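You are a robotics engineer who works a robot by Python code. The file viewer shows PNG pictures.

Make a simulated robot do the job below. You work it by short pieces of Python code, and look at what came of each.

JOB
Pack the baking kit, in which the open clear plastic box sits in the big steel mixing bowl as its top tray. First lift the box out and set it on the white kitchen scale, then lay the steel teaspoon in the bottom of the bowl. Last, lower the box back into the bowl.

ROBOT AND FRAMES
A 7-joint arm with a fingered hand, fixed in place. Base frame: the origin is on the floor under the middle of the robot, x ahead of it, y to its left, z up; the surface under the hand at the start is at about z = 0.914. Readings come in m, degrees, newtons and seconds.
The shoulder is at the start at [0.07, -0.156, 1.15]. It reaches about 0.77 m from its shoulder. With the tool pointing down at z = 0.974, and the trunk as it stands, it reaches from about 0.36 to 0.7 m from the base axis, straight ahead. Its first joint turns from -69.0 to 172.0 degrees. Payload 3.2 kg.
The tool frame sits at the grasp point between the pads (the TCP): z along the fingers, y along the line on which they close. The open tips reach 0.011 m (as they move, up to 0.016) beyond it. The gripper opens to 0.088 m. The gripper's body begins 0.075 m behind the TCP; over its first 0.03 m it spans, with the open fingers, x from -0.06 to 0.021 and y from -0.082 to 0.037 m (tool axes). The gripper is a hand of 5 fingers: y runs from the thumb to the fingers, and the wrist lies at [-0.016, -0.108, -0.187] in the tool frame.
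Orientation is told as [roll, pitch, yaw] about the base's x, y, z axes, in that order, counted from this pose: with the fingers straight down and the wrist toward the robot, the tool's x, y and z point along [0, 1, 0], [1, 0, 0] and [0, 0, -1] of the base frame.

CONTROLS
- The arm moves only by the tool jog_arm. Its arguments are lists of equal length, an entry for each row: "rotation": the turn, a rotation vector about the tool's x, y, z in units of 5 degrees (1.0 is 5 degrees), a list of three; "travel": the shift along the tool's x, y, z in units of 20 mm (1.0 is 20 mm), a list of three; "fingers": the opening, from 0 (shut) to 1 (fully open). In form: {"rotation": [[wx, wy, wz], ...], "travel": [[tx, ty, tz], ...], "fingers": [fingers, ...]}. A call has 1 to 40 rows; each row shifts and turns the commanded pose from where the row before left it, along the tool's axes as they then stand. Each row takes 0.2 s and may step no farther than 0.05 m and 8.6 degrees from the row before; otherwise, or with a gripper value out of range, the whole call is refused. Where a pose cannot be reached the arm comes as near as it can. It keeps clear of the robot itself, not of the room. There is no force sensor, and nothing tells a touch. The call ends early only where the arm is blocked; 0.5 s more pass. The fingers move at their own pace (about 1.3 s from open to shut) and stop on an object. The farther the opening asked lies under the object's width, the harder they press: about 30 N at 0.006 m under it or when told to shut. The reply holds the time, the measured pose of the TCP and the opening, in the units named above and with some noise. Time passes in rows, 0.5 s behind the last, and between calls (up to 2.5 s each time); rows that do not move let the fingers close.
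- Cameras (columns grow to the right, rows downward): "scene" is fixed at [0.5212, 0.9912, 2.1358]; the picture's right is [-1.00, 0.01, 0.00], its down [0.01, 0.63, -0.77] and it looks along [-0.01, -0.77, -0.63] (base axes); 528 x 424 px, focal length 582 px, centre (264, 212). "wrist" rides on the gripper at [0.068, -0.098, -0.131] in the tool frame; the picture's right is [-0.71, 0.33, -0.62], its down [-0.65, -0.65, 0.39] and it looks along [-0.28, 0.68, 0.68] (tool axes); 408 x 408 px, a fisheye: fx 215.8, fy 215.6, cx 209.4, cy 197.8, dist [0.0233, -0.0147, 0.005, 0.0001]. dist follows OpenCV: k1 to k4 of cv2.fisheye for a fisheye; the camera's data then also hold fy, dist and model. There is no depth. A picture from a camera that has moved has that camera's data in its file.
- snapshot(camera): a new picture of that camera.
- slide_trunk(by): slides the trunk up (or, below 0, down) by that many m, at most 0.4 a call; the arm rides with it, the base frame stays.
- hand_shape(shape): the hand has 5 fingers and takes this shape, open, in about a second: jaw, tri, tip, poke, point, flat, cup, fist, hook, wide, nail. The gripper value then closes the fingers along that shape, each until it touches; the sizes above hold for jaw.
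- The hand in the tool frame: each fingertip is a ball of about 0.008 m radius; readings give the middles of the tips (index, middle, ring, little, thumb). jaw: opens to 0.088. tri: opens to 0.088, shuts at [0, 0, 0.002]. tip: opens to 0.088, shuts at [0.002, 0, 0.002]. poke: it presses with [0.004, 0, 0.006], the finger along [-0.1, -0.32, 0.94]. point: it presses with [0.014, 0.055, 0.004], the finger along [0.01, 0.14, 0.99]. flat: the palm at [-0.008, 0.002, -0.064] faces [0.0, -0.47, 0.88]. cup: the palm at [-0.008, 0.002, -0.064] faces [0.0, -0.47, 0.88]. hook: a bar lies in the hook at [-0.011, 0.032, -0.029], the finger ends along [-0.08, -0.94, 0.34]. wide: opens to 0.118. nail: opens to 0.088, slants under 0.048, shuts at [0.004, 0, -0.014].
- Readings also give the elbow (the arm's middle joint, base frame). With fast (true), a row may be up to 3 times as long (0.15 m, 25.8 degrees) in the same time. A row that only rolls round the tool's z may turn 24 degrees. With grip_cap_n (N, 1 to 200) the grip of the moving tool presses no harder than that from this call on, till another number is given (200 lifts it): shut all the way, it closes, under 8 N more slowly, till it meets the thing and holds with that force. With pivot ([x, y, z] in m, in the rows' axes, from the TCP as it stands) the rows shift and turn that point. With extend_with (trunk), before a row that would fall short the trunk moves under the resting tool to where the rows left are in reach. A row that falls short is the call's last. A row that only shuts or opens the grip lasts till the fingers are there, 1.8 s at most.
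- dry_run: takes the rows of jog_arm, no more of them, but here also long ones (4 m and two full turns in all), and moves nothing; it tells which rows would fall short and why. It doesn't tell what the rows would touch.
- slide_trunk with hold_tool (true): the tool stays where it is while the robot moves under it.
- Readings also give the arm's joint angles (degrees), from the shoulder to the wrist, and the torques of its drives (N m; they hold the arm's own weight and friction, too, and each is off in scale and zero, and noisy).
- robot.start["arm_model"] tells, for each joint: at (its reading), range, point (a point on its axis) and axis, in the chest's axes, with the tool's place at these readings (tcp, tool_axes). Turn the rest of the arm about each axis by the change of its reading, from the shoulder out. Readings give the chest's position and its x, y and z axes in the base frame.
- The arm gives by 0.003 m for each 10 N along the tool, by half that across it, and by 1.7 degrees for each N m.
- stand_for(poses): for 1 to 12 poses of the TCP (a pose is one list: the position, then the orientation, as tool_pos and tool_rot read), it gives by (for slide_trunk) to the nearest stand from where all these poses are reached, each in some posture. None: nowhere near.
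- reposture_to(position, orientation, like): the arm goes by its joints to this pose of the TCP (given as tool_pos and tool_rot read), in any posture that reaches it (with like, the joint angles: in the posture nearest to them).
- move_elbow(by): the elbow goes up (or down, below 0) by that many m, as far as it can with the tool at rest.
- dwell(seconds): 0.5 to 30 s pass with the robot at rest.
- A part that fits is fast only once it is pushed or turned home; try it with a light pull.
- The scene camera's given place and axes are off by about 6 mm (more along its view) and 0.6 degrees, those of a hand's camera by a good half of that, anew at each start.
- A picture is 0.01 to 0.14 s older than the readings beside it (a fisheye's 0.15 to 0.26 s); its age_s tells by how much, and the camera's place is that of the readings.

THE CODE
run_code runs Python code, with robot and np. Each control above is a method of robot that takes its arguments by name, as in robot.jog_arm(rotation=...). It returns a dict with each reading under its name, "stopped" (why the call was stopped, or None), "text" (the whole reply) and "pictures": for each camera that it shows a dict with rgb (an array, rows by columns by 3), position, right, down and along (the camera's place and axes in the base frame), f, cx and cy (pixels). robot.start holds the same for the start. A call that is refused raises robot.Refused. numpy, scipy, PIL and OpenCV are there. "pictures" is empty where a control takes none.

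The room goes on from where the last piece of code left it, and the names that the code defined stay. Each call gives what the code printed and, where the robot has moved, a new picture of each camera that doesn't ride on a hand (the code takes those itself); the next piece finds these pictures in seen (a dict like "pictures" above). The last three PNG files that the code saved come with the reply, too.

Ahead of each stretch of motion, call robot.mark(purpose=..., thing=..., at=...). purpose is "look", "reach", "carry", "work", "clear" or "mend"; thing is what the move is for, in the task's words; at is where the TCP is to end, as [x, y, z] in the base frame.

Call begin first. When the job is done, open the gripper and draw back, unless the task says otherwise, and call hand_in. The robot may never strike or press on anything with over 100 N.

Request:
begin()

```text
The code runs in /workdir/runs/start0.
t: 0.0
tool_pos: [0.3749, -0.2557, 1.2575]
tool_rot: [0.0, 0.0, 0.0]
gripper_width: 0.0878
shape: jaw
fingertips: [[0.0087, 0.0496, -0.0008], [-0.0096, 0.0523, 0.0038], [-0.0271, 0.0506, -0.0005], [-0.046, 0.0465, -0.0203], [-0.0002, -0.0514, 0.0022]]
joint angles: [151.4, 78.2, 84.6, 107.5, -79.5, -106.1, 30.5]
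joint torques: [5.77, -6.58, 3.99, -1.68, -0.36, 0.68, 0.0]
elbow: [0.1077, -0.3943, 1.216]
trunk travel left (down, up): [-0.775, 0.065]
chest position: [-0.0001, -0.0007, 1.1508]
chest axes: [[1.0, 0.0002, -0.0001], [-0.0002, 1.0, 0.0017], [0.0001, -0.0017, 1.0]]
at 0 s; pictures: scene
```

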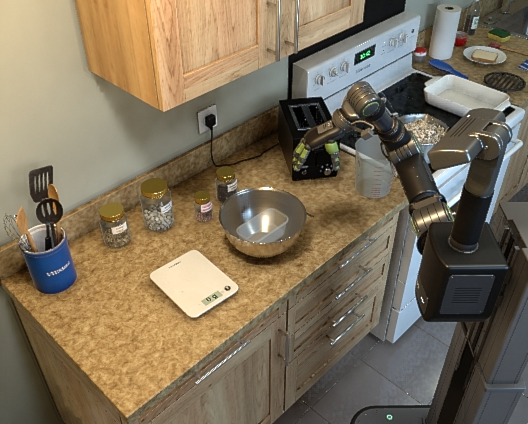

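```python
import numpy as np, cv2
from PIL import Image
print(robot.start.keys())
for k,v in robot.start.items():
    if k not in('pictures','text'): print(k,v)
p=robot.start['pictures']
for c in p: print(c,{k:(v if k!='rgb' else v.shape) for k,v in p[c].items()})
def crop(rgb,box,s,name):
    im=Image.fromarray(np.asarray(rgb,dtype=np.uint8)).crop(box); im=im.resize((im.width*s,im.height*s),Image.BICUBIC); im.save(name)
S0=p['scene']
crop(S0['rgb'],(140,150,400,330),4,'a.png')
r=robot.snapshot(camera='wrist'); W0=r['pictures']['wrist']
print({k:(v if k!='rgb' else v.shape) for k,v in W0.items()})
crop(W0['rgb'],(0,0,408,408),2,'b.png')
```

```text
dict_keys(['stopped', 'text', 't', 'tool_pos', 'tool_rot', 'gripper_width', 'shape', 'fingertips', 'joint angles', 'joint torques', 'elbow', 'trunk travel left (down, up)', 'chest position', 'chest axes', 'pictures', 'arm_model'])
stopped None
t 0.0
tool_pos [0.3749, -0.2557, 1.2575]
tool_rot [0.0, 0.0, 0.0]
gripper_width 0.0878
shape jaw
fingertips [[0.0087, 0.0496, -0.0008], [-0.0096, 0.0523, 0.0038], [-0.0271, 0.0506, -0.0005], [-0.046, 0.0465, -0.0203], [-0.0002, -0.0514, 0.0022]]
joint angles [151.4, 78.2, 84.6, 107.5, -79.5, -106.1, 30.5]
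joint torques [5.77, -6.58, 3.99, -1.68, -0.36, 0.68, 0.0]
elbow [0.1077, -0.3943, 1.216]
trunk travel left (down, up) [-0.775, 0.065]
chest position [-0.0001, -0.0007, 1.1508]
chest axes [[1.0, 0.0002, -0.0001], [-0.0002, 1.0, 0.0017], [0.0001, -0.0017, 1.0]]
arm_model {'at': [151.38, 78.21, 84.62, 107.51, -79.54, -106.11, 30.51], 'range': [[-66.0, 170.0], [-23.0, 147.0], [-147.0, 147.0], [2.0, 144.0], [-164.0, 164.0], [-115.0, 115.0], [-172.0, 172.0]], 'point': [[0.0699, -0.0881, 0.0004], [0.0699, -0.1538, 0.0005], [0.0772, -0.2267, 0.014], [0.1096, -0.3912, 0.0683], [0.1647, -0.3683, 0.1495], [0.2664, -0.2675, 0.2973], [0.2995, -0.2677, 0.2534]], 'axis': [[0.0, -1.0, 0.0017], [0.8779, -0.0008, -0.4789], [0.0978, -0.9786, 0.181], [-0.8301, 0.0201, 0.5573], [0.4941, 0.4897, 0.7183], [0.4049, -0.8608, 0.3083], [0.602, -0.0028, -0.7985]], 'slides': [False, False, False, False, False, False, False], 'tcp': [0.3742, -0.252, 0.1105], 'tool_axes': [[0.0006, 1.0, -0.0031], [1.0, -0.0006, 0.0002], [0.0002, -0.0031, -1.0]]}
scene {'position': array([0.5212, 0.9912, 2.1358]), 'right': array([-1.    ,  0.0089,  0.    ]), 'down': array([ 0.0057,  0.6349, -0.7726]), 'along': array([-0.0069, -0.7726, -0.6349]), 'f': 582.5, 'cx': 264.0, 'cy': 212.0, 'age_s': 0.04, 'rgb': (424, 528, 3)}
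wrist {'position': array([ 0.2751, -0.188 ,  1.3906]), 'right': array([ 0.3303, -0.7093,  0.6227]), 'down': array([-0.6554, -0.6471, -0.3894]), 'along': array([ 0.6791, -0.2796, -0.6787]), 'f': 215.8, 'cx': 209.4, 'cy': 197.8, 'fy': 215.6, 'dist': array([ 0.0233, -0.0147,  0.005 ,  0.0001]), 'model': 'fisheye', 'age_s': 0.223, 'rgb': (408, 408, 3)}
{'position': array([ 0.2751, -0.188 ,  1.3906]), 'right': array([ 0.3303, -0.7093,  0.6227]), 'down': array([-0.6554, -0.6471, -0.3894]), 'along': array([ 0.6791, -0.2796, -0.6787]), 'f': 215.8, 'cx': 209.4, 'cy': 197.8, 'fy': 215.6, 'dist': array([ 0.0233, -0.0147,  0.005 ,  0.0001]), 'model': 'fisheye', 'age_s': 0.223, 'rgb': (408, 408, 3)}
at 0 s; pictures: a.png, b.png
```

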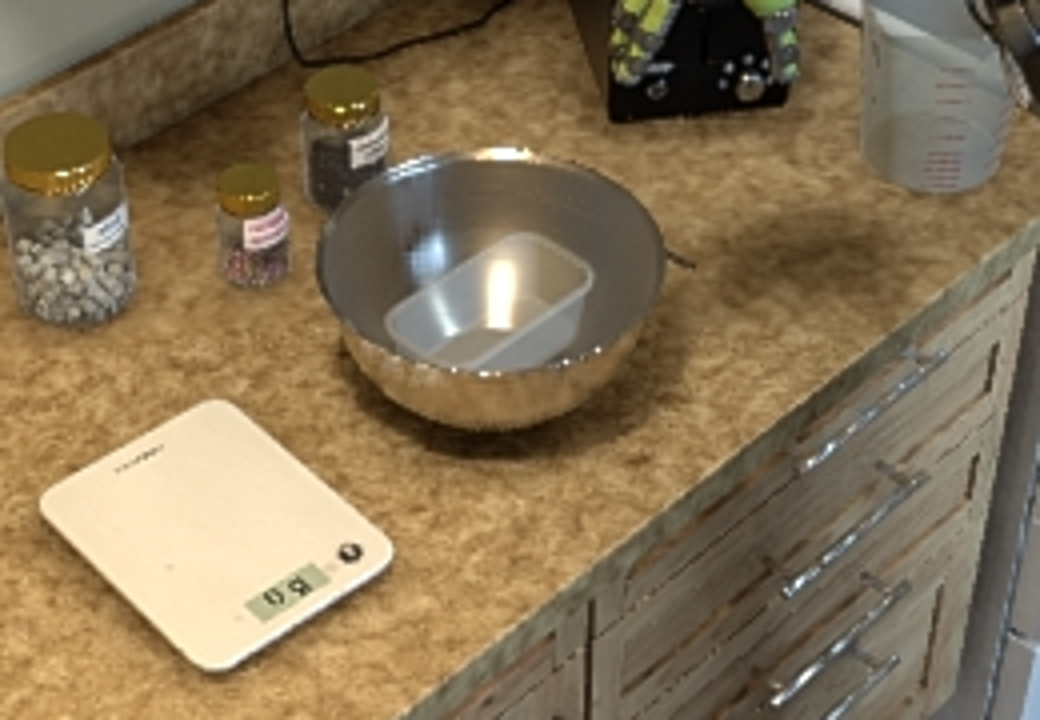

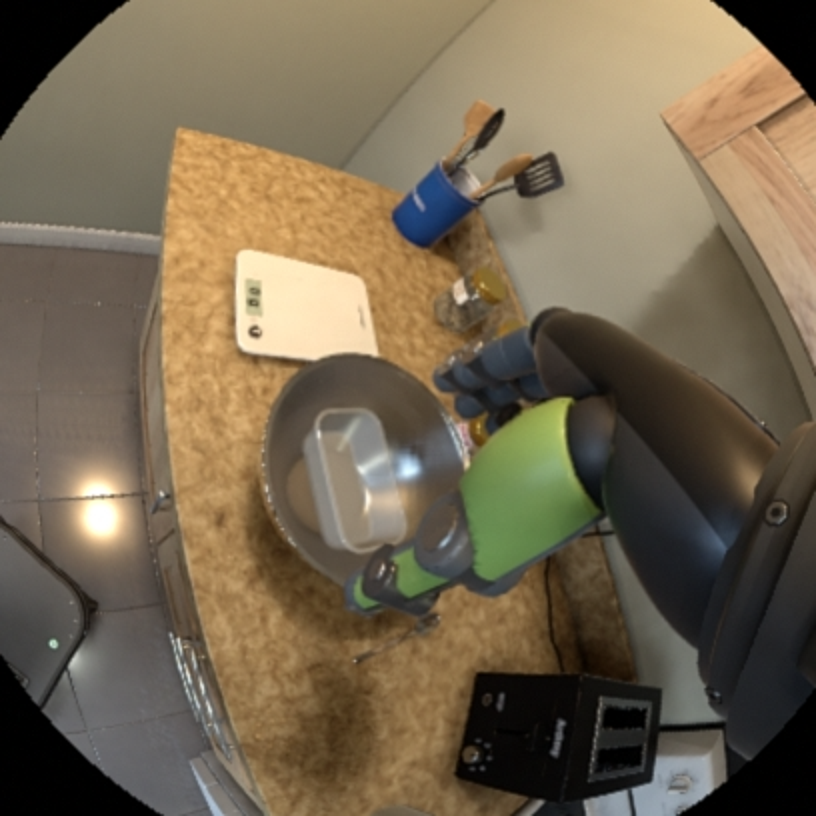

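```python
from scipy.spatial.transform import Rotation as Rot
from scipy.optimize import least_squares
from PIL import ImageDraw
def camR(c): return np.array([c['right'],c['down'],c['along']],float)
def ray(c,u,v):
    if c.get('model')=='fisheye':
        K=np.array([[c['f'],0,c['cx']],[0,c['fy'],c['cy']],[0,0,1.]])
        x=(u-c['cx'])/c['f']; y=(v-c['cy'])/c['fy']; td=np.hypot(x,y); k=c['dist']; th=td
        for i in range(20): th=td/(1+k[0]*th**2+k[1]*th**4+k[2]*th**6+k[3]*th**8)
        d=np.array([np.sin(th)*x/max(td,1e-9),np.sin(th)*y/max(td,1e-9),np.cos(th)])
    else:
        d=np.array([(u-c['cx'])/c['f'],(v-c['cy'])/c['f'],1.])
    d=camR(c).T@d
    return d/np.linalg.norm(d)
def proj(c,P):
    P=np.atleast_2d(np.array(P,float)); q=(P-np.array(c['position']))@camR(c).T
    if c.get('model')=='fisheye':
        r=np.hypot(q[:,0],q[:,1]); th=np.arctan2(r,q[:,2]); k=c['dist']
        td=th*(1+k[0]*th**2+k[1]*th**4+k[2]*th**6+k[3]*th**8)
        return np.c_[c['cx']+c['f']*td*q[:,0]/np.maximum(r,1e-9),c['cy']+c['fy']*td*q[:,1]/np.maximum(r,1e-9)]
    return np.c_[c['cx']+c['f']*q[:,0]/q[:,2],c['cy']+c['f']*q[:,1]/q[:,2]]
def onz(c,u,v,z):
    d=ray(c,u,v); o=np.array(c['position']); return o+d*(z-o[2])/d[2]
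def tri(obs):
    A=np.zeros((3,3));b=np.zeros(3)
    for c,u,v in obs:
        d=ray(c,u,v);M=np.eye(3)-np.outer(d,d);A+=M;b+=M@np.array(c['position'])
    P=np.linalg.solve(A,b)
    return P,[np.round(proj(c,P)[0]-[u,v],1) for c,u,v in obs]
def zoom(c,box,s,name,pts=None,grid=10,lines=None,gain=1.0):
    rgb=np.clip(np.asarray(c['rgb'],float)*gain,0,255).astype(np.uint8)
    im=Image.fromarray(rgb).crop(box); im=im.resize((im.width*s,im.height*s),Image.BICUBIC)
    d=ImageDraw.Draw(im)
    f=lambda u,v:((u-box[0]+.5)*s,(v-box[1]+.5)*s)
    if grid:
        for u in range(-(-box[0]//grid)*grid,box[2],grid):
            x=f(u,0)[0]; d.line([(x,0),(x,7)],fill='yellow'); d.text((x-8,8),str(u),fill='yellow')
        for v in range(-(-box[1]//grid)*grid,box[3],grid):
            y=f(0,v)[1]; d.line([(0,y),(7,y)],fill='yellow'); d.text((9,y-5),str(v),fill='yellow')
    if pts is not None:
        for u,v in proj(c,pts):
            x,y=f(u,v); d.ellipse([x-1.5,y-1.5,x+1.5,y+1.5],fill='red')
    if lines is not None:
        for L in lines:
            d.line([f(u,v) for u,v in proj(c,L)],fill='cyan',width=1)
    im.save(name)
def avg(cam,n=6):
    L=[robot.snapshot(camera=cam)['pictures'][cam] for i in range(n)]
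    c=dict(L[-1]); c['rgb']=np.mean([np.asarray(l['rgb'],float) for l in L],0)
    for k in ('position','right','down','along'): c[k]=np.mean([l[k] for l in L],0)
    return c
S0=avg('scene'); W0=avg('wrist')
zoom(S0,(210,175,320,265),9,'a.png')
zoom(W0,(120,165,250,345),6,'b.png')
zoom(S0,(140,240,250,330),9,'c.png')
print(W0['position'],S0['position'])
```

```text
[ 0.2751 -0.188   1.3906] [0.5212 0.9912 2.1358]
at 0 s; pictures: a.png, b.png, c.png
```

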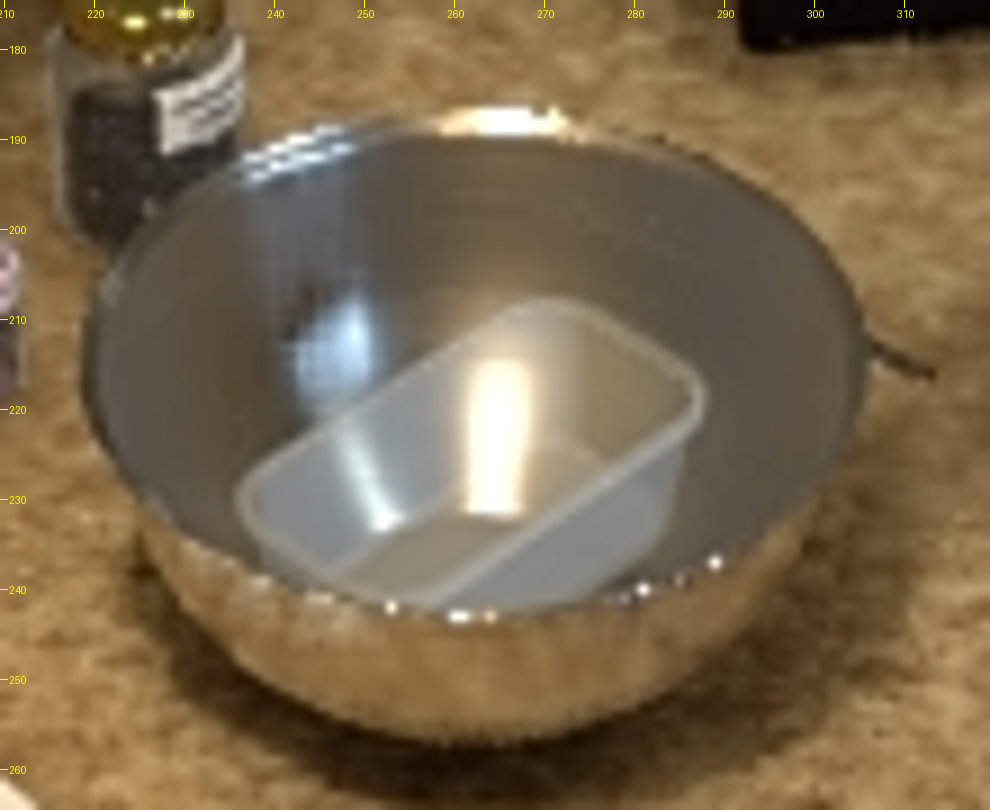

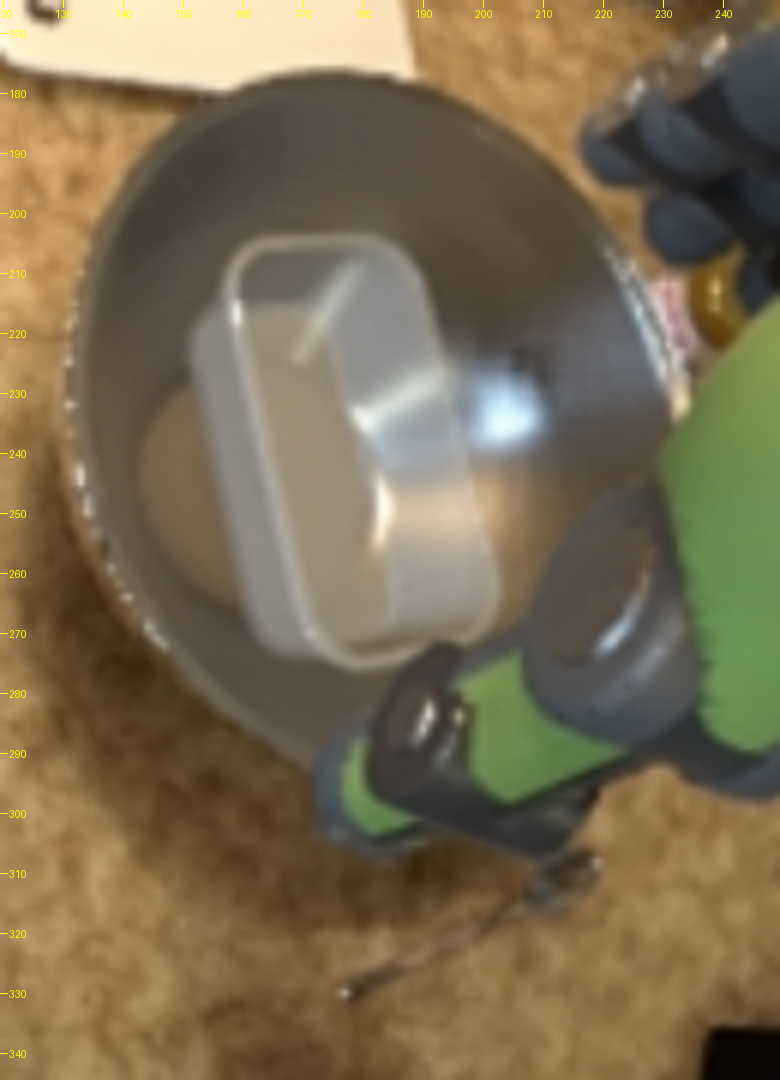

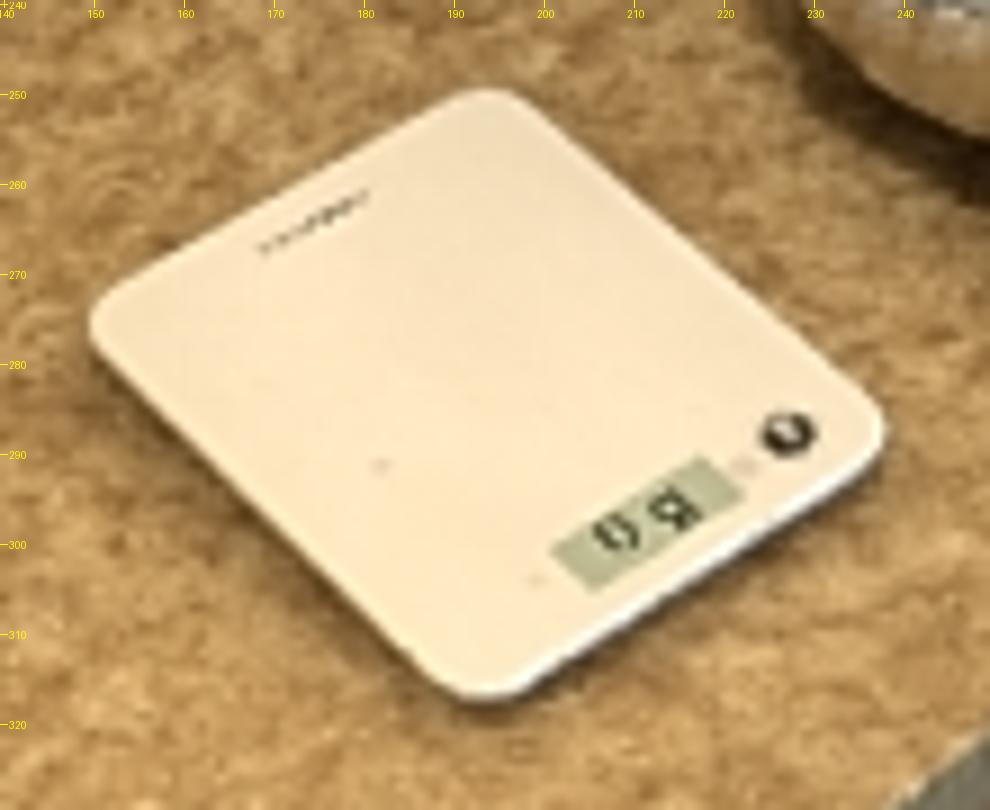

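```python
def unz(pts,box,s): return np.array([[box[0]+x/s-.5,box[1]+y/s-.5] for x,y in pts])
bS=unz([(82,365),(150,510),(250,580),(460,620),(640,597),(830,480),(868,380),(845,290),(790,215),(700,160),(600,125),(500,112),(380,120),(250,160),(150,230),(100,300)],(210,175),9)
bW=unz([(330,68),(230,90),(150,160),(95,240),(68,350),(70,450),(100,560),(150,640),(230,720),(310,770),(420,80),(500,125),(580,200),(640,280),(680,380)],(120,165),6)
def fitcircle(obs,x0):
    def res(x):
        return np.concatenate([[np.linalg.norm(onz(c,u,v,x[2])[:2]-x[:2])-x[3] for u,v in P] for c,P in obs])
    r=least_squares(res,x0); return r.x,np.round(r.fun*1000,1)
print(fitcircle([(S0,bS),(W0,bW)],[.52,-.3,1.02,.13]))
xS=unz([(237,497),(260,465),(400,375),(520,305),(560,297),(600,312),(690,370),(707,400),(690,432),(560,520),(430,603),(300,570),(255,530)],(210,175),9)
xW=unz([(225,290),(240,245),(290,236),(370,235),(410,255),(430,300),(460,430),(497,580),(490,630),(430,655),(360,668),(320,650),(295,600),(260,460)],(120,165),6)
def sdrr(p,x):
    cx,cy,z,yaw,a,b,r=x
    c,s=np.cos(yaw),np.sin(yaw); d=p[:2]-[cx,cy]; q=np.abs([c*d[0]+s*d[1],-s*d[0]+c*d[1]])-[a-r,b-r]
    return np.linalg.norm(np.maximum(q,0))+min(max(q),0)-r
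def fitrr(obs,x0):
    def res(x): return np.concatenate([[sdrr(onz(c,u,v,x[2]),x) for u,v in P] for c,P in obs])
    r=least_squares(res,x0); return r.x,np.round(r.fun*1000,1)
bx,e=fitrr([(S0,xS),(W0,xW)],[.52,-.3,1.0,.8,.08,.045,.015]);print(bx,np.degrees(bx[3]),e)
def rrpts(x,n=8):
    cx,cy,z,yaw,a,b,r=x; L=[]
    for k,(sa,sb) in enumerate([(1,1),(-1,1),(-1,-1),(1,-1)]):
        for t in np.linspace(0,np.pi/2,n)+k*np.pi/2: L.append([sa*(a-r)+r*np.cos(t),sb*(b-r)+r*np.sin(t)])
    L.append(L[0]); L=np.array(L)
    L=np.concatenate([np.linspace(L[i],L[i+1],4,endpoint=False) for i in range(len(L)-1)]+[L[-1:]])
    c,s=np.cos(yaw),np.sin(yaw)
    return np.c_[cx+c*L[:,0]-s*L[:,1],cy+s*L[:,0]+c*L[:,1],np.full(len(L),z)]
print('spoon end',tri([(S0,*unz([(935,375)],(210,175),9)[0]),(W0,*unz([(342,994)],(120,165),6)[0])]))
zoom(W0,(105,110,205,195),9,'b.png')
zoom(W0,(165,290,235,340),14,'c.png')
```

```text
(array([ 0.51313723, -0.33096041,  1.04225224,  0.12968786]), array([ 0.1, -0.3,  1.5, -1. , -1.4, -1.5, -2.4, -3.6, -1.3, -0.8,  1.4,
        2.2,  2. ,  1. , -0.7, -0.9,  1.4,  0.5, -2.7, -0.9,  0.2,  1.6,
        3. ,  2.2,  1.3,  1.3,  3.1,  0.4, -2.4, -1. , -2.3]))
[ 0.51371012 -0.33095301  1.0006241   0.79732612  0.0800776   0.04341919
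 -0.00294585] 45.683421775766874 [-2.5  3.5  2.7 -0.7 -1.9  1.6 -0.1 -5.9  1.1  0.2 -2.4  2.4 -1.2  1.2
 -1.9  0.8 -0.1 -1.6  2.3 -0.6 -3.2 -0.7  1.8 -0.7 -0.9  3.5  3.2]
spoon end (array([ 0.34655201, -0.45662694,  0.92605266]), [array([0.5, 0.3]), array([ 0.7, -0.4])])
at 0 s; pictures: b.png, c.png
```

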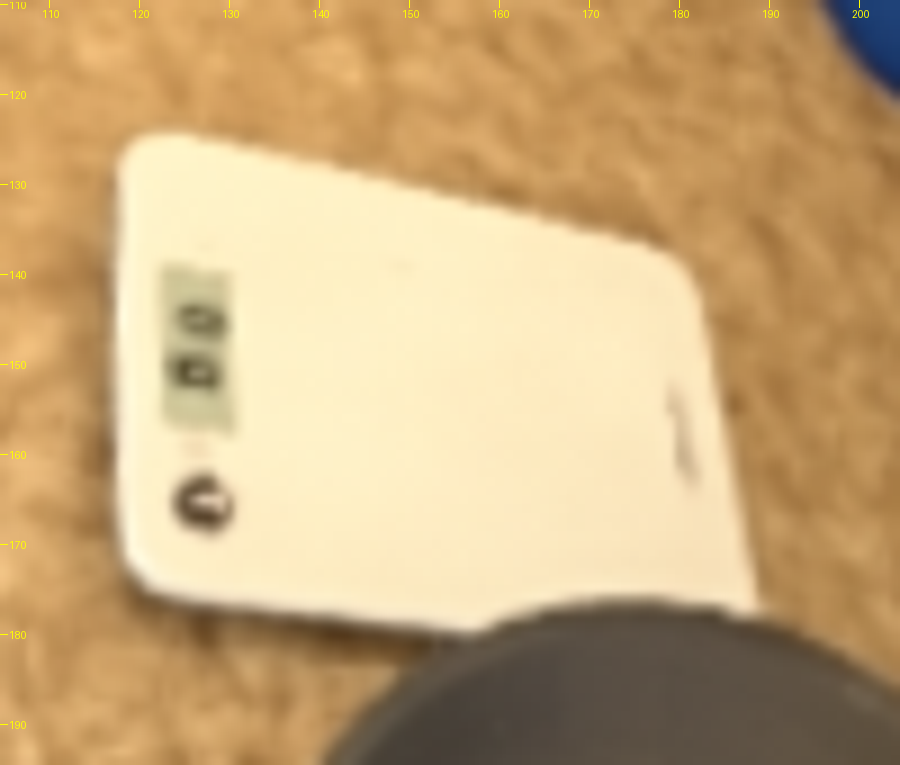

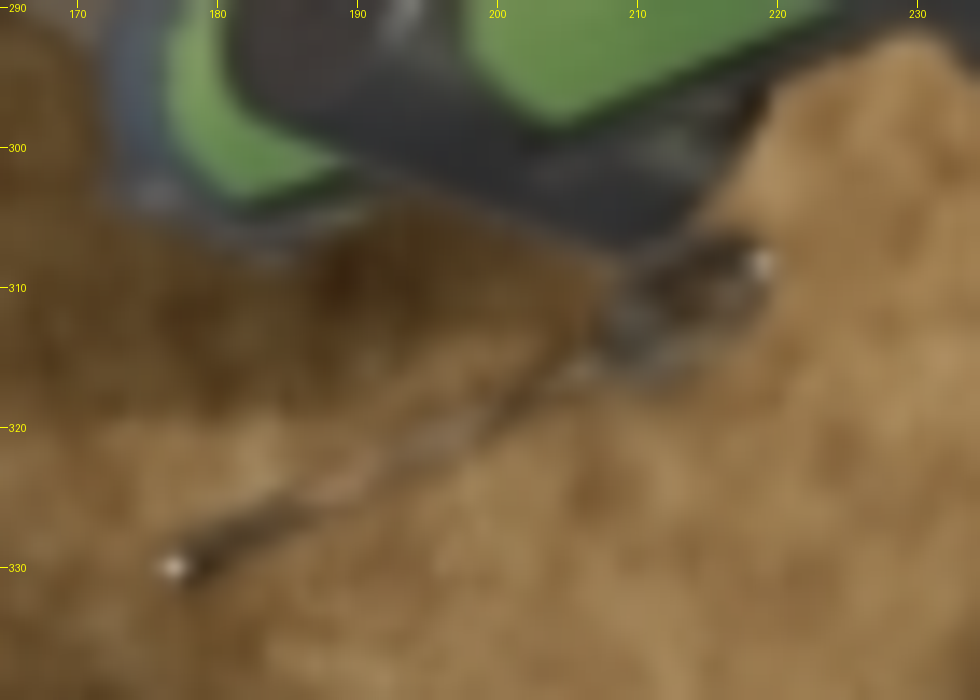

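```python
def fitrr(obs,x0,fix={}):
    idx=[i for i in range(7) if i not in fix]
    def full(y):
        x=np.array(x0,float); x[idx]=y
        for k,v in fix.items(): x[k]=v
        return x
    def res(y):
        x=full(y); return np.concatenate([[sdrr(onz(c,u,v,x[2]),x) for u,v in P] for c,P in obs])
    r=least_squares(res,np.array(x0,float)[idx],x_scale=0.01); return full(r.x),np.round(r.fun*1000,1)
for r_ in (.012,.016,.02,.024):
    bx,e=fitrr([(S0,xS),(W0,xW)],[.513,-.331,1.0,.8,.08,.045,.015],{6:r_});print(np.round(bx,4),np.degrees(bx[3]),np.std(e),e)
bx,e=fitrr([(S0,xS),(W0,xW)],[.513,-.331,1.0,.8,.08,.045,.02],{6:.02})
for n,a,b in [('button',(788,433),(203,503)),('disp1',(550,550),(162,264)),('disp2',(592,593),(163,263)),('logo',(314,221),(682,435)),('disp c',(647,523),(198,350)),('dot',(381,466),(402,265))]:
    print(n,tri([(S0,*unz([a],(140,240),9)[0]),(W0,*unz([b],(105,110),9)[0])]))
cS=unz([(90,322),(110,288),(290,185),(460,92),(490,87),(530,100),(700,250),(870,397),(887,430),(865,465),(700,575),(520,690),(485,700),(440,680),(270,515),(105,355)],(140,240),9)
cW=unz([(120,160),(135,138),(180,133),(400,182),(660,245),(695,280),(725,430),(755,590),(400,625),(160,595),(122,560),(116,350)],(105,110),9)
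sc,e=fitrr([(S0,cS),(W0,cW)],[.68,-.1,.93,.8,.08,.1,.015],{6:.016});print(np.round(sc,4),np.degrees(sc[3]),e)
for z in (.914,.92):
    print([np.round(onz(W0,u,v,z),4) for u,v in unz([(165,572),(775,255),(590,360),(685,310)],(165,290),14)])
zoom(S0,(210,175,320,265),9,'a.png',lines=[rrpts(bx)])
zoom(W0,(120,165,250,345),6,'b.png',lines=[rrpts(bx)])
```

```text
[ 0.5138 -0.3309  1.0004  0.7816  0.0797  0.0436  0.012 ] 44.781727644298776 1.937543308954428 [-2.7  2.7  2.9  0.4 -0.4  2.   0.9 -4.8 -0.1 -0.  -1.7  2.4 -0.7  1.9
 -1.4  1.   0.6 -2.1  1.4 -0.6 -2.2 -0.8  2.2  0.2 -1.9  2.4  2.9]
[ 0.5137 -0.3307  1.0008  0.7743  0.08    0.0439  0.016 ] 44.36308243759148 1.5832802676834148 [-1.8  1.9  2.6  0.5  0.5  1.2  0.5 -3.9 -0.7 -0.2 -1.4  2.4 -0.6  2.1
 -0.6  0.4  0.3 -1.5  0.7 -0.9 -2.1 -0.6  1.9  0.1 -1.4  1.7  2.6]
[ 0.5136 -0.3306  1.0011  0.7714  0.0805  0.0442  0.02  ] 44.197576518669266 1.3300680181045768 [-0.8  1.3  2.2  0.5  1.4  0.4 -0.2 -3.1 -1.2 -0.5 -1.2  2.1 -0.8  1.9
  0.3 -0.2 -0.2 -0.8  0.1 -1.3 -2.4 -0.   1.4 -0.1 -0.6  1.2  2.2]
[ 0.5135 -0.3305  1.0012  0.7731  0.081   0.0447  0.024 ] 44.295638338855795 1.2446869252298483 [ 0.3  0.8  1.6  0.6  2.1 -0.2 -0.9 -2.2 -1.5 -0.9 -1.   1.7 -1.1  1.4
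  1.1 -0.8 -0.7  0.1 -0.3 -1.9 -2.6  0.6  0.9 -0.1  0.3  0.8  1.8]
button (array([ 0.61371362, -0.13175003,  0.93979159]), [array([0.2, 0.2]), array([ 0.3, -0.1])])
disp1 (array([ 0.6766136 , -0.07288361,  0.94354255]), [array([2.5, 2.4]), array([ 3.2, -1.2])])
disp2 (array([ 0.6707031 , -0.06853016,  0.93856352]), [array([0., 0.]), array([0., 0.])])
logo (array([ 0.77152479, -0.2278633 ,  0.93855776]), [array([0.1, 0.2]), array([ 0.2, -0. ])])
disp c (array([ 0.6556131 , -0.09669483,  0.93798553]), [array([0.2, 0.1]), array([ 0.2, -0. ])])
dot (array([ 0.73902674, -0.11962477,  0.93953937]), [array([0.1, 0.1]), array([ 0.1, -0. ])])
[ 0.7105 -0.1603  0.938   0.7162  0.0849  0.1101  0.016 ] 41.033914591750516 [-1.9  0.4  1.3  0.6 -0.2  0.6 -0.5 -0.8 -2.9 -1.1  0.6  0.8  0.3 -0.7
 -0.3  0.2 -0.5 -1.4  0.5  0.9  1.7  0.2 -0.3 -1.2  1.3  1.2  1.7  0.7]
[array([ 0.346 , -0.4621,  0.914 ]), array([ 0.4586, -0.5622,  0.914 ]), array([ 0.42  , -0.5287,  0.914 ]), array([ 0.4387, -0.5457,  0.914 ])]
[array([ 0.3451, -0.4586,  0.92  ]), array([ 0.4563, -0.5574,  0.92  ]), array([ 0.4182, -0.5244,  0.92  ]), array([ 0.4366, -0.5412,  0.92  ])]
at 0 s; pictures: a.png, b.png
```

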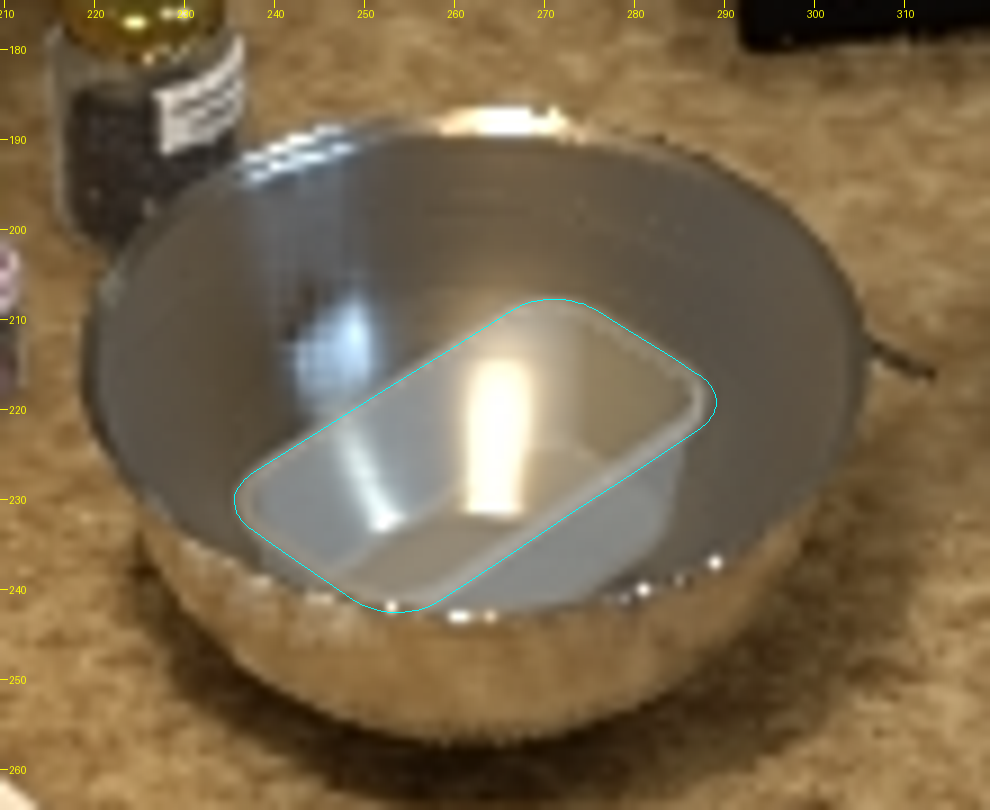

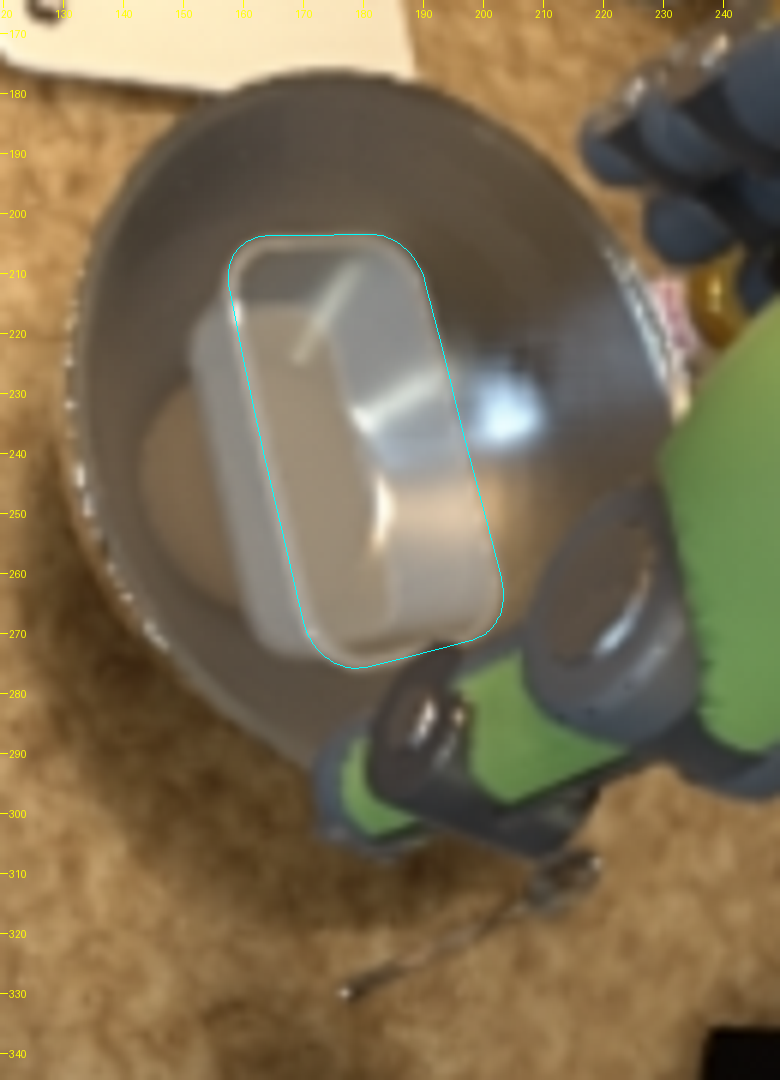

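```python
zoom(S0,(270,70,450,230),5,'a.png',gain=1.3)
zoom(W0,(150,290,350,408),5,'b.png',gain=1.3)
print('cabinet corner',tri([(S0,163,110),(W0,331,57)]))
for n,uv in [('jug bottom',(374,190)),('toaster fl',(292,180)),('toaster fr',(337,176)),('counter edge',(250,318)),('counter edge',(400,207))]:
    print(n,onz(S0,*uv,.92))
```

```text
cabinet corner (array([ 0.75574436, -0.2668158 ,  1.42865581]), [array([ 0.1, -1. ]), array([-1.2,  0.1])])
jug bottom [ 0.1278767  -0.60431777  0.92      ]
toaster fl [ 0.40775439 -0.66497558  0.92      ]
toaster fr [ 0.2466819  -0.68754461  0.92      ]
counter edge [ 0.54968898 -0.03926556  0.92      ]
counter edge [ 0.05593837 -0.51043021  0.92      ]
at 0 s; pictures: a.png, b.png
```

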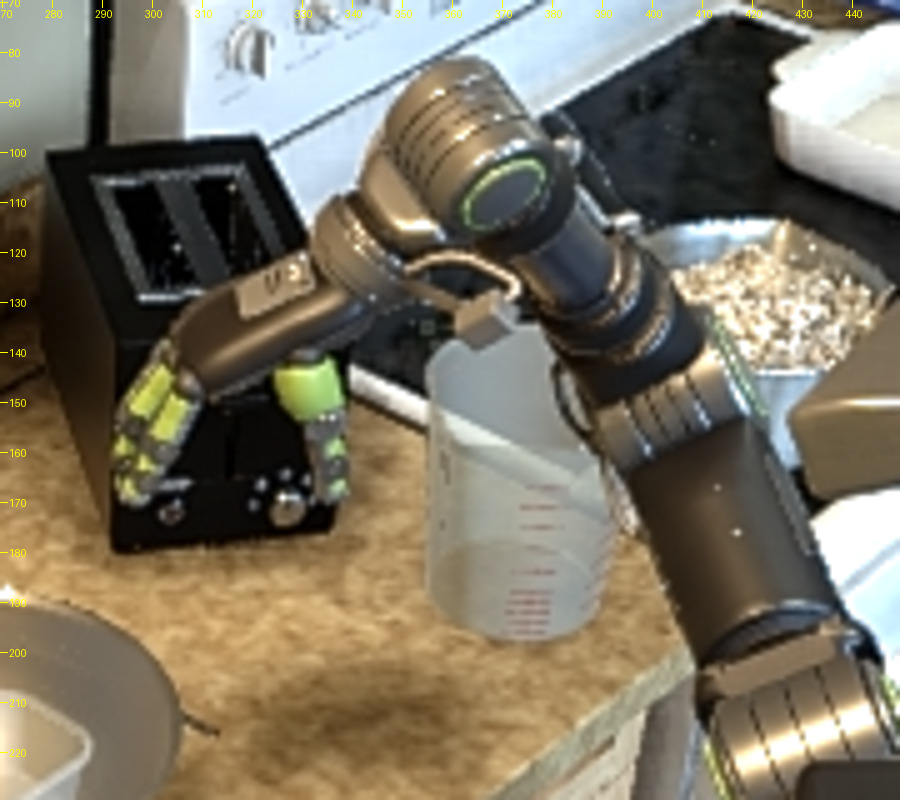

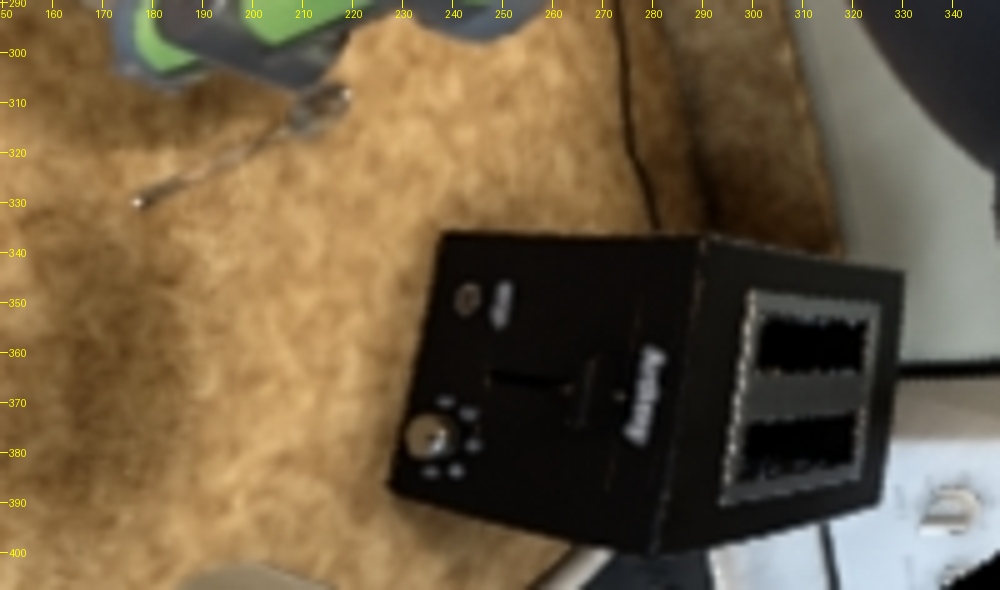

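```python
R0=np.array([[0,1,0],[1,0,0],[0,0,-1.]]).T
def Rof(rpy): return Rot.from_euler('xyz',rpy,degrees=True).as_matrix()@R0
def rpyof(R): return Rot.from_matrix(R@R0.T).as_euler('xyz',degrees=True)
cmd={'p':np.array(robot.start['tool_pos']),'R':Rof(robot.start['tool_rot']),'g':1.0}
last=robot.start
def rows_of(poses,p=None,R=None):
    p=cmd['p'] if p is None else p; R=cmd['R'] if R is None else R
    rot=[];tr=[];fi=[]
    for q,Q,g in poses:
        tr.append((R.T@(q-p)/.02).tolist()); rot.append((Rot.from_matrix(R.T@Q).as_rotvec(degrees=True)/5).tolist()); fi.append(float(g)); p,R=q,Q
    return dict(rotation=rot,travel=tr,fingers=fi)
def show(r):
    for k in ('stopped','t','tool_pos','tool_rot','gripper_width','fingertips','joint angles','joint torques','elbow','chest position'): print(k,r.get(k))
def run(poses,**kw):
    global last
    r=robot.jog_arm(**rows_of(poses),**kw); last=r
    cmd['p'],cmd['R'],cmd['g']=poses[-1]
    show(r); print('err mm',np.round((np.array(r['tool_pos'])-cmd['p'])*1000,1),'deg',np.round(Rot.from_matrix(Rof(r['tool_rot'])@cmd['R'].T).as_rotvec(degrees=True),2))
    if r['stopped'] or 'short' in r['text']: print(r['text'])
    return r
def path(wps,vmax=.035,wmax=7.,blend=.04,g=None,start=None,ease=2):
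    # wps: list of (pos,rpy); corners rounded, eased at both ends; g: final opening
    p0,Rs,g0=(cmd['p'],cmd['R'],cmd['g']) if start is None else start
    P=[np.array(p0)]+[np.array(w[0],float) for w in wps]; Q=[Rs]+[Rof(w[1]) for w in wps]
    V=[np.r_[p,Rot.from_matrix(q@Rs.T).as_rotvec(degrees=True)] for p,q in zip(P,Q)]
    pts=[V[0]]
    for i in range(1,len(V)-1):
        la=np.linalg.norm(V[i][:3]-V[i-1][:3]); lb=np.linalg.norm(V[i+1][:3]-V[i][:3])
        a=V[i]+(V[i-1]-V[i])*min(.5,blend/max(la,1e-6)); b=V[i]+(V[i+1]-V[i])*min(.5,blend/max(lb,1e-6))
        pts+=[(1-t)**2*a+2*t*(1-t)*V[i]+t*t*b for t in np.linspace(0,1,15)]
    pts.append(V[-1]); pts=np.array(pts); d=np.diff(pts,axis=0)
    s=np.r_[0,np.cumsum(np.maximum(np.linalg.norm(d[:,:3],axis=1)/vmax,np.linalg.norm(d[:,3:],axis=1)/wmax)+1e-9)]
    n=1
    while True:
        w=np.minimum(1,np.minimum(np.arange(1,n+1),np.arange(n,0,-1))/(ease+1.))
        if w.sum()>=s[-1]-1e-6: break
        n+=1
    u=np.cumsum(w)/w.sum()
    out=[]
    for t in u:
        v=np.array([np.interp(t*s[-1],s,pts[:,k]) for k in range(6)])
        out.append((v[:3],Rot.from_rotvec(v[3:],degrees=True).as_matrix()@Rs,g0 if g is None else g0+(g-g0)*t))
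    return out
def hold(n,g): return [(cmd['p'],cmd['R'],g)]*n
def dry(wps,start=None):
    poses=[(np.array(p,float),Rof(o),1.) for p,o in wps]
    r=robot.dry_run(**rows_of(poses)); print(r['text'])
dry([((.5136,-.3306,1.09),(0,0,-45.7)),((.5136,-.3306,.985),(0,0,-45.7)),((.5136,-.3306,1.13),(0,0,-45.7)),((.715,-.165,1.12),(0,0,-49)),((.715,-.165,.97),(0,0,-49)),((.715,-.165,1.1),(0,0,-49)),((.39,-.497,1.1),(0,0,48.5)),((.39,-.497,.92),(0,0,48.5)),((.39,-.497,1.1),(0,0,48.5)),((.5136,-.3306,1.1),(0,0,48.5)),((.5136,-.3306,.935),(0,0,48.5))])
print('toaster top',tri([(S0,*unz([(115,343)],(270,70),5)[0]),(W0,*unz([(703,238)],(150,290),5)[0])]),tri([(S0,*unz([(47,153)],(270,70),5)[0]),(W0,*unz([(903,270)],(150,290),5)[0])]))
print('toaster bot',tri([(S0,*unz([(115,553)],(270,70),5)[0]),(W0,*unz([(442,233)],(150,290),5)[0])]),tri([(S0,*unz([(335,532)],(270,70),5)[0]),(W0,*unz([(388,488)],(150,290),5)[0])]))
C=np.array([.5134,-.3308])
for uv in unz([(142,470),(160,400),(190,380),(160,550),(230,605)],(120,165),6): print('flat',np.linalg.norm(onz(W0,*uv,.921)[:2]-C))
# silhouette -> upper bound of radius at each height
sil=unz([(135,510),(180,610),(260,690),(380,735),(480,743),(600,720),(700,660),(780,570),(830,480)],(210,175),9)
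for z in np.arange(.92,1.03,.01): print(round(z,3),np.round([np.linalg.norm(onz(S0,u,v,z)[:2]-C) for u,v in sil],3))
```

```text
would fall short: row 4, 5, 6 (row 4: the arm is stretched; short by 0.043 m and 1.0 degrees; another posture of the arm reaches the last pose; with extend_with the robot looks for a place from which the rows are in reach)
fingertips at the last pose, as now bent (base frame): [[0.539, -0.287, 0.938], [0.555, -0.298, 0.934], [0.568, -0.311, 0.938], [0.579, -0.325, 0.957], [0.478, -0.369, 0.935]]
toaster top (array([ 0.41080483, -0.67286679,  1.08678498]), [array([0. , 0.3]), array([0.4, 0.1])]) (array([ 0.44935961, -0.92296131,  1.09452966]), [array([ 0., -0.]), array([0., 0.])])
toaster bot (array([ 0.40552077, -0.65457678,  0.92494086]), [array([0.3, 0.5]), array([ 0.7, -0.2])]) (array([ 0.25005152, -0.67113634,  0.93146545]), [array([0.3, 0.2]), array([ 0.4, -0.3])])
flat 0.056417073135576874
flat 0.057947630396529705
flat 0.05476926147885029
flat 0.057515543625970486
flat 0.05396317514940278
0.92 [0.136 0.103 0.08  0.061 0.056 0.06  0.077 0.109 0.147]
0.93 [0.13  0.102 0.084 0.07  0.066 0.068 0.079 0.105 0.14 ]
0.94 [0.125 0.102 0.089 0.08  0.077 0.077 0.083 0.103 0.134]
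0.95 [0.121 0.103 0.095 0.089 0.087 0.086 0.087 0.102 0.129]
0.96 [0.118 0.105 0.102 0.099 0.097 0.095 0.093 0.102 0.124]
0.97 [0.116 0.108 0.109 0.109 0.108 0.105 0.1   0.103 0.121]
0.98 [0.115 0.112 0.117 0.119 0.118 0.114 0.107 0.106 0.118]
0.99 [0.115 0.117 0.125 0.129 0.129 0.124 0.115 0.109 0.117]
1.0 [0.116 0.123 0.134 0.139 0.139 0.134 0.123 0.114 0.117]
1.01 [0.119 0.13  0.143 0.149 0.149 0.144 0.132 0.119 0.118]
1.02 [0.122 0.137 0.152 0.159 0.16  0.154 0.141 0.125 0.12 ]
at 0 s; pictures: scene
```

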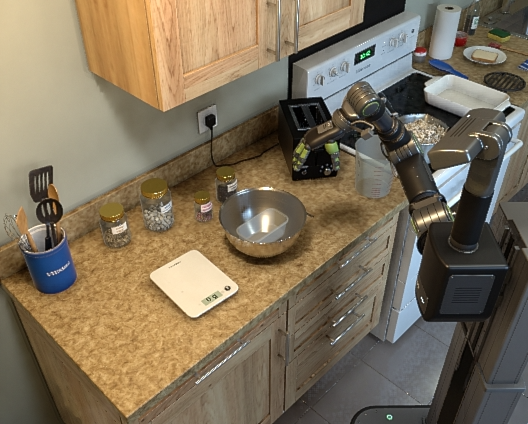

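```python
for yaw,xy in ((-25,(.70,-.160)),(-30,(.70,-.160)),(-35,(.698,-.158))):
    print(yaw,xy)
    dry([((.5136,-.3306,1.09),(0,0,-45.7)),((.5136,-.3306,.985),(0,0,-45.7)),((.5136,-.3306,1.11),(0,0,-45.7)),((.66,-.20,1.11),(0,0,yaw)),((*xy,1.07),(0,0,yaw)),((*xy,1.0),(0,0,yaw)),((*xy,.97),(0,0,yaw))])
print(robot.stand_for(poses=[[.70,-.16,.97,0,0,-30],[.70,-.16,1.08,0,0,-30],[.39,-.497,.92,0,0,48.5],[.5136,-.33,.94,0,0,48.5]])['text'])
```

```text
-25 (0.7, -0.16)
every row is in reach
fingertips at the last pose, as now bent (base frame): [[0.749, -0.173, 0.973], [0.742, -0.191, 0.969], [0.734, -0.207, 0.973], [0.723, -0.221, 0.992], [0.652, -0.138, 0.97]]
-30 (0.7, -0.16)
every row is in reach
fingertips at the last pose, as now bent (base frame): [[0.747, -0.177, 0.973], [0.739, -0.194, 0.969], [0.73, -0.209, 0.973], [0.717, -0.223, 0.992], [0.654, -0.134, 0.97]]
-35 (0.698, -0.158)
every row is in reach
fingertips at the last pose, as now bent (base frame): [[0.744, -0.179, 0.973], [0.734, -0.196, 0.969], [0.723, -0.21, 0.973], [0.71, -0.222, 0.992], [0.655, -0.128, 0.97]]
by: None
at 0 s; pictures: scene
```

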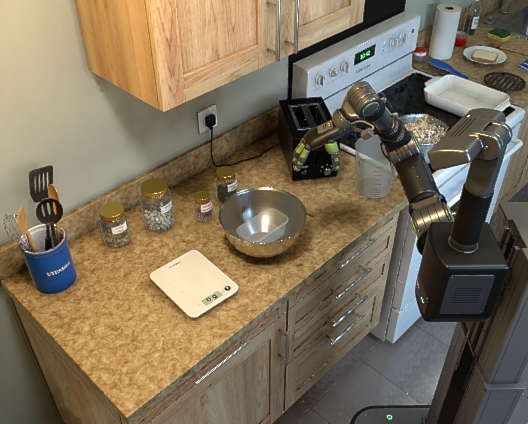

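```python
robot.mark(purpose='reach',thing='clear plastic box',at=[.5136,-.3306,.985])
r=robot.hand_shape(shape='wide'); show(r)
r=run(path([((.5136,-.3306,1.16),(0,0,-40)),((.5136,-.3306,1.075),(0,0,-45.7))],blend=.06))
W1=avg('wrist'); S1=avg('scene')
zoom(W1,(0,0,408,408),2,'a.png',grid=50,lines=[rrpts(bx)])
zoom(S1,(200,120,380,270),6,'b.png',gain=1.2)
```

```text
stopped None
t 0.9
tool_pos [0.375, -0.256, 1.258]
tool_rot [0.1, 0.0, 0.0]
gripper_width 0.1162
fingertips [[0.0084, 0.0654, -0.0099], [-0.0095, 0.0647, -0.0048], [-0.0284, 0.0644, -0.0091], [-0.048, 0.0573, -0.0268], [-0.0004, -0.0684, -0.0041]]
joint angles [151.4, 78.1, 84.6, 107.3, -79.5, -106.1, 30.4]
joint torques [5.66, -6.44, 4.02, -1.6, -0.38, 0.7, 0.01]
elbow [0.1077, -0.3943, 1.216]
chest position [-0.0001, -0.0007, 1.1508]
stopped None
t 4.2
tool_pos [0.512, -0.3296, 1.0766]
tool_rot [0.2, 0.1, -45.8]
gripper_width 0.1171
fingertips [[0.0087, 0.0651, -0.011], [-0.0089, 0.066, -0.0064], [-0.0283, 0.0665, -0.0109], [-0.0496, 0.0595, -0.0295], [-0.0004, -0.0684, -0.0041]]
joint angles [132.7, 72.1, 61.6, 103.4, -110.6, -88.6, 72.6]
joint torques [10.07, -4.77, 6.41, -0.84, -0.78, 0.18, 0.01]
elbow [0.1527, -0.3841, 1.2105]
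chest position [0.0004, -0.0006, 1.1508]
err mm [-1.6  1.   1.6] deg [ 0.21 -0.07 -0.1 ]
at 4 s; pictures: scene, a.png, b.png
```

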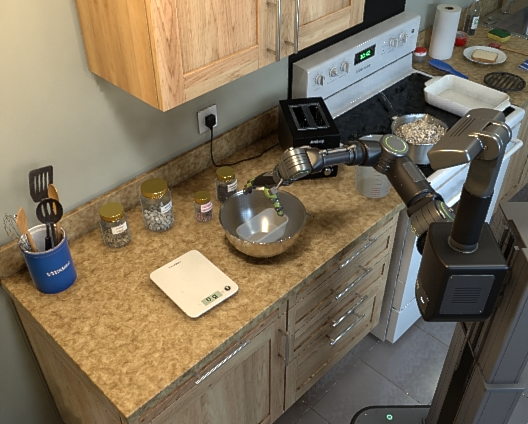

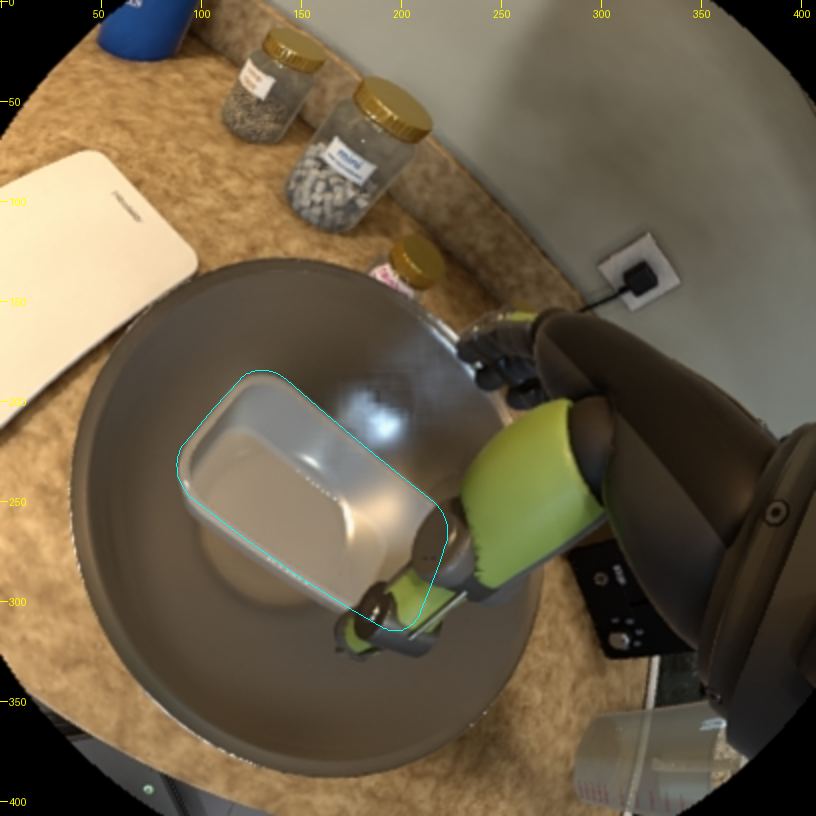

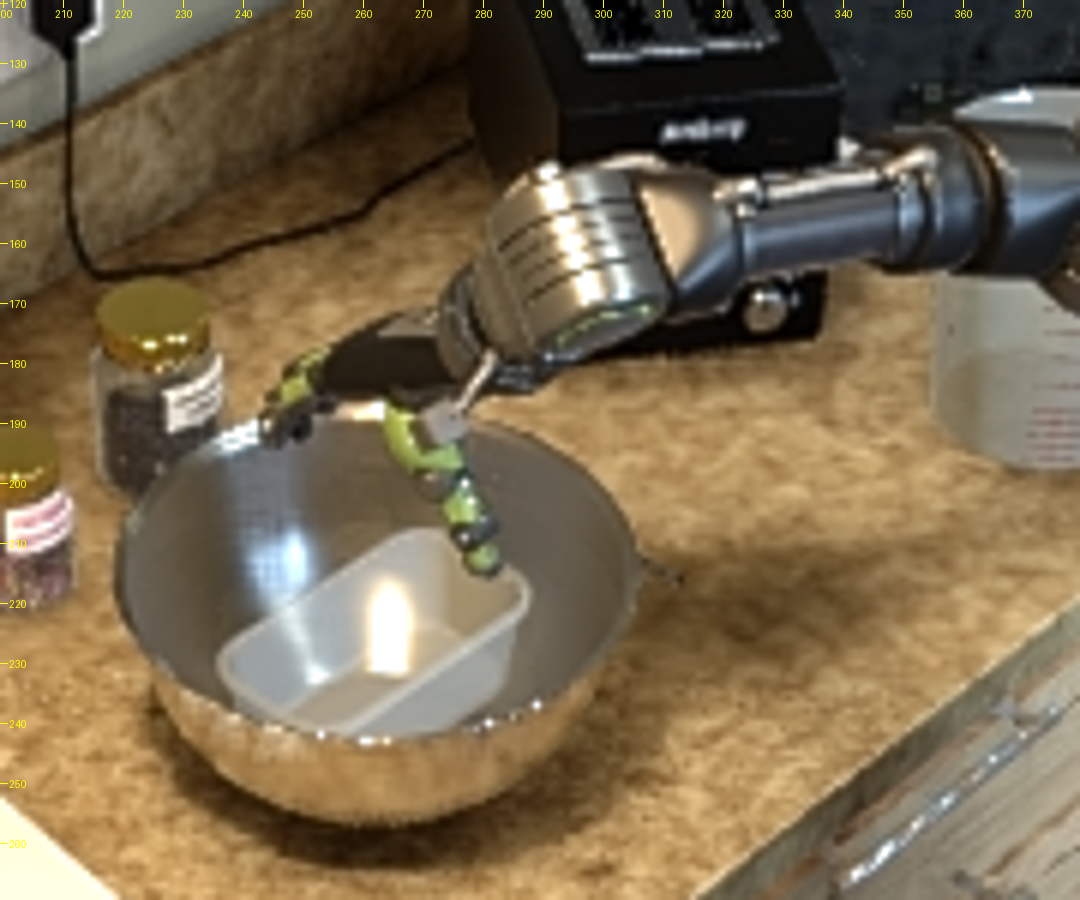

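```python
zoom(W1,(80,175,230,325),7,'a.png',gain=1.4)
zoom(W1,(20,115,290,400),4,'b.png',gain=1.4,grid=20)
def tipsbase(r):
    return np.array(r['tool_pos'])+np.array(r['fingertips'])@Rof(r['tool_rot']).T
r=robot.snapshot(camera='wrist'); show(r)
zoom(S1,(235,170,295,225),14,'c.png',pts=tipsbase(r),gain=1.3)
print(W1['position'])
```

```text
stopped None
t None
tool_pos None
tool_rot None
gripper_width None
fingertips None
joint angles None
joint torques None
elbow None
chest position None
Traceback (most recent call last):
  File "code9", line 7, in <module>
    zoom(S1,(235,170,295,225),14,'c.png',pts=tipsbase(r),gain=1.3)
                                             ~~~~~~~~^^^
  File "code9", line 5, in tipsbase
    return np.array(r['tool_pos'])+np.array(r['fingertips'])@Rof(r['tool_rot']).T
                    ~^^^^^^^^^^^^
KeyError: 'tool_pos'
at 4 s; pictures: a.png, b.png
```

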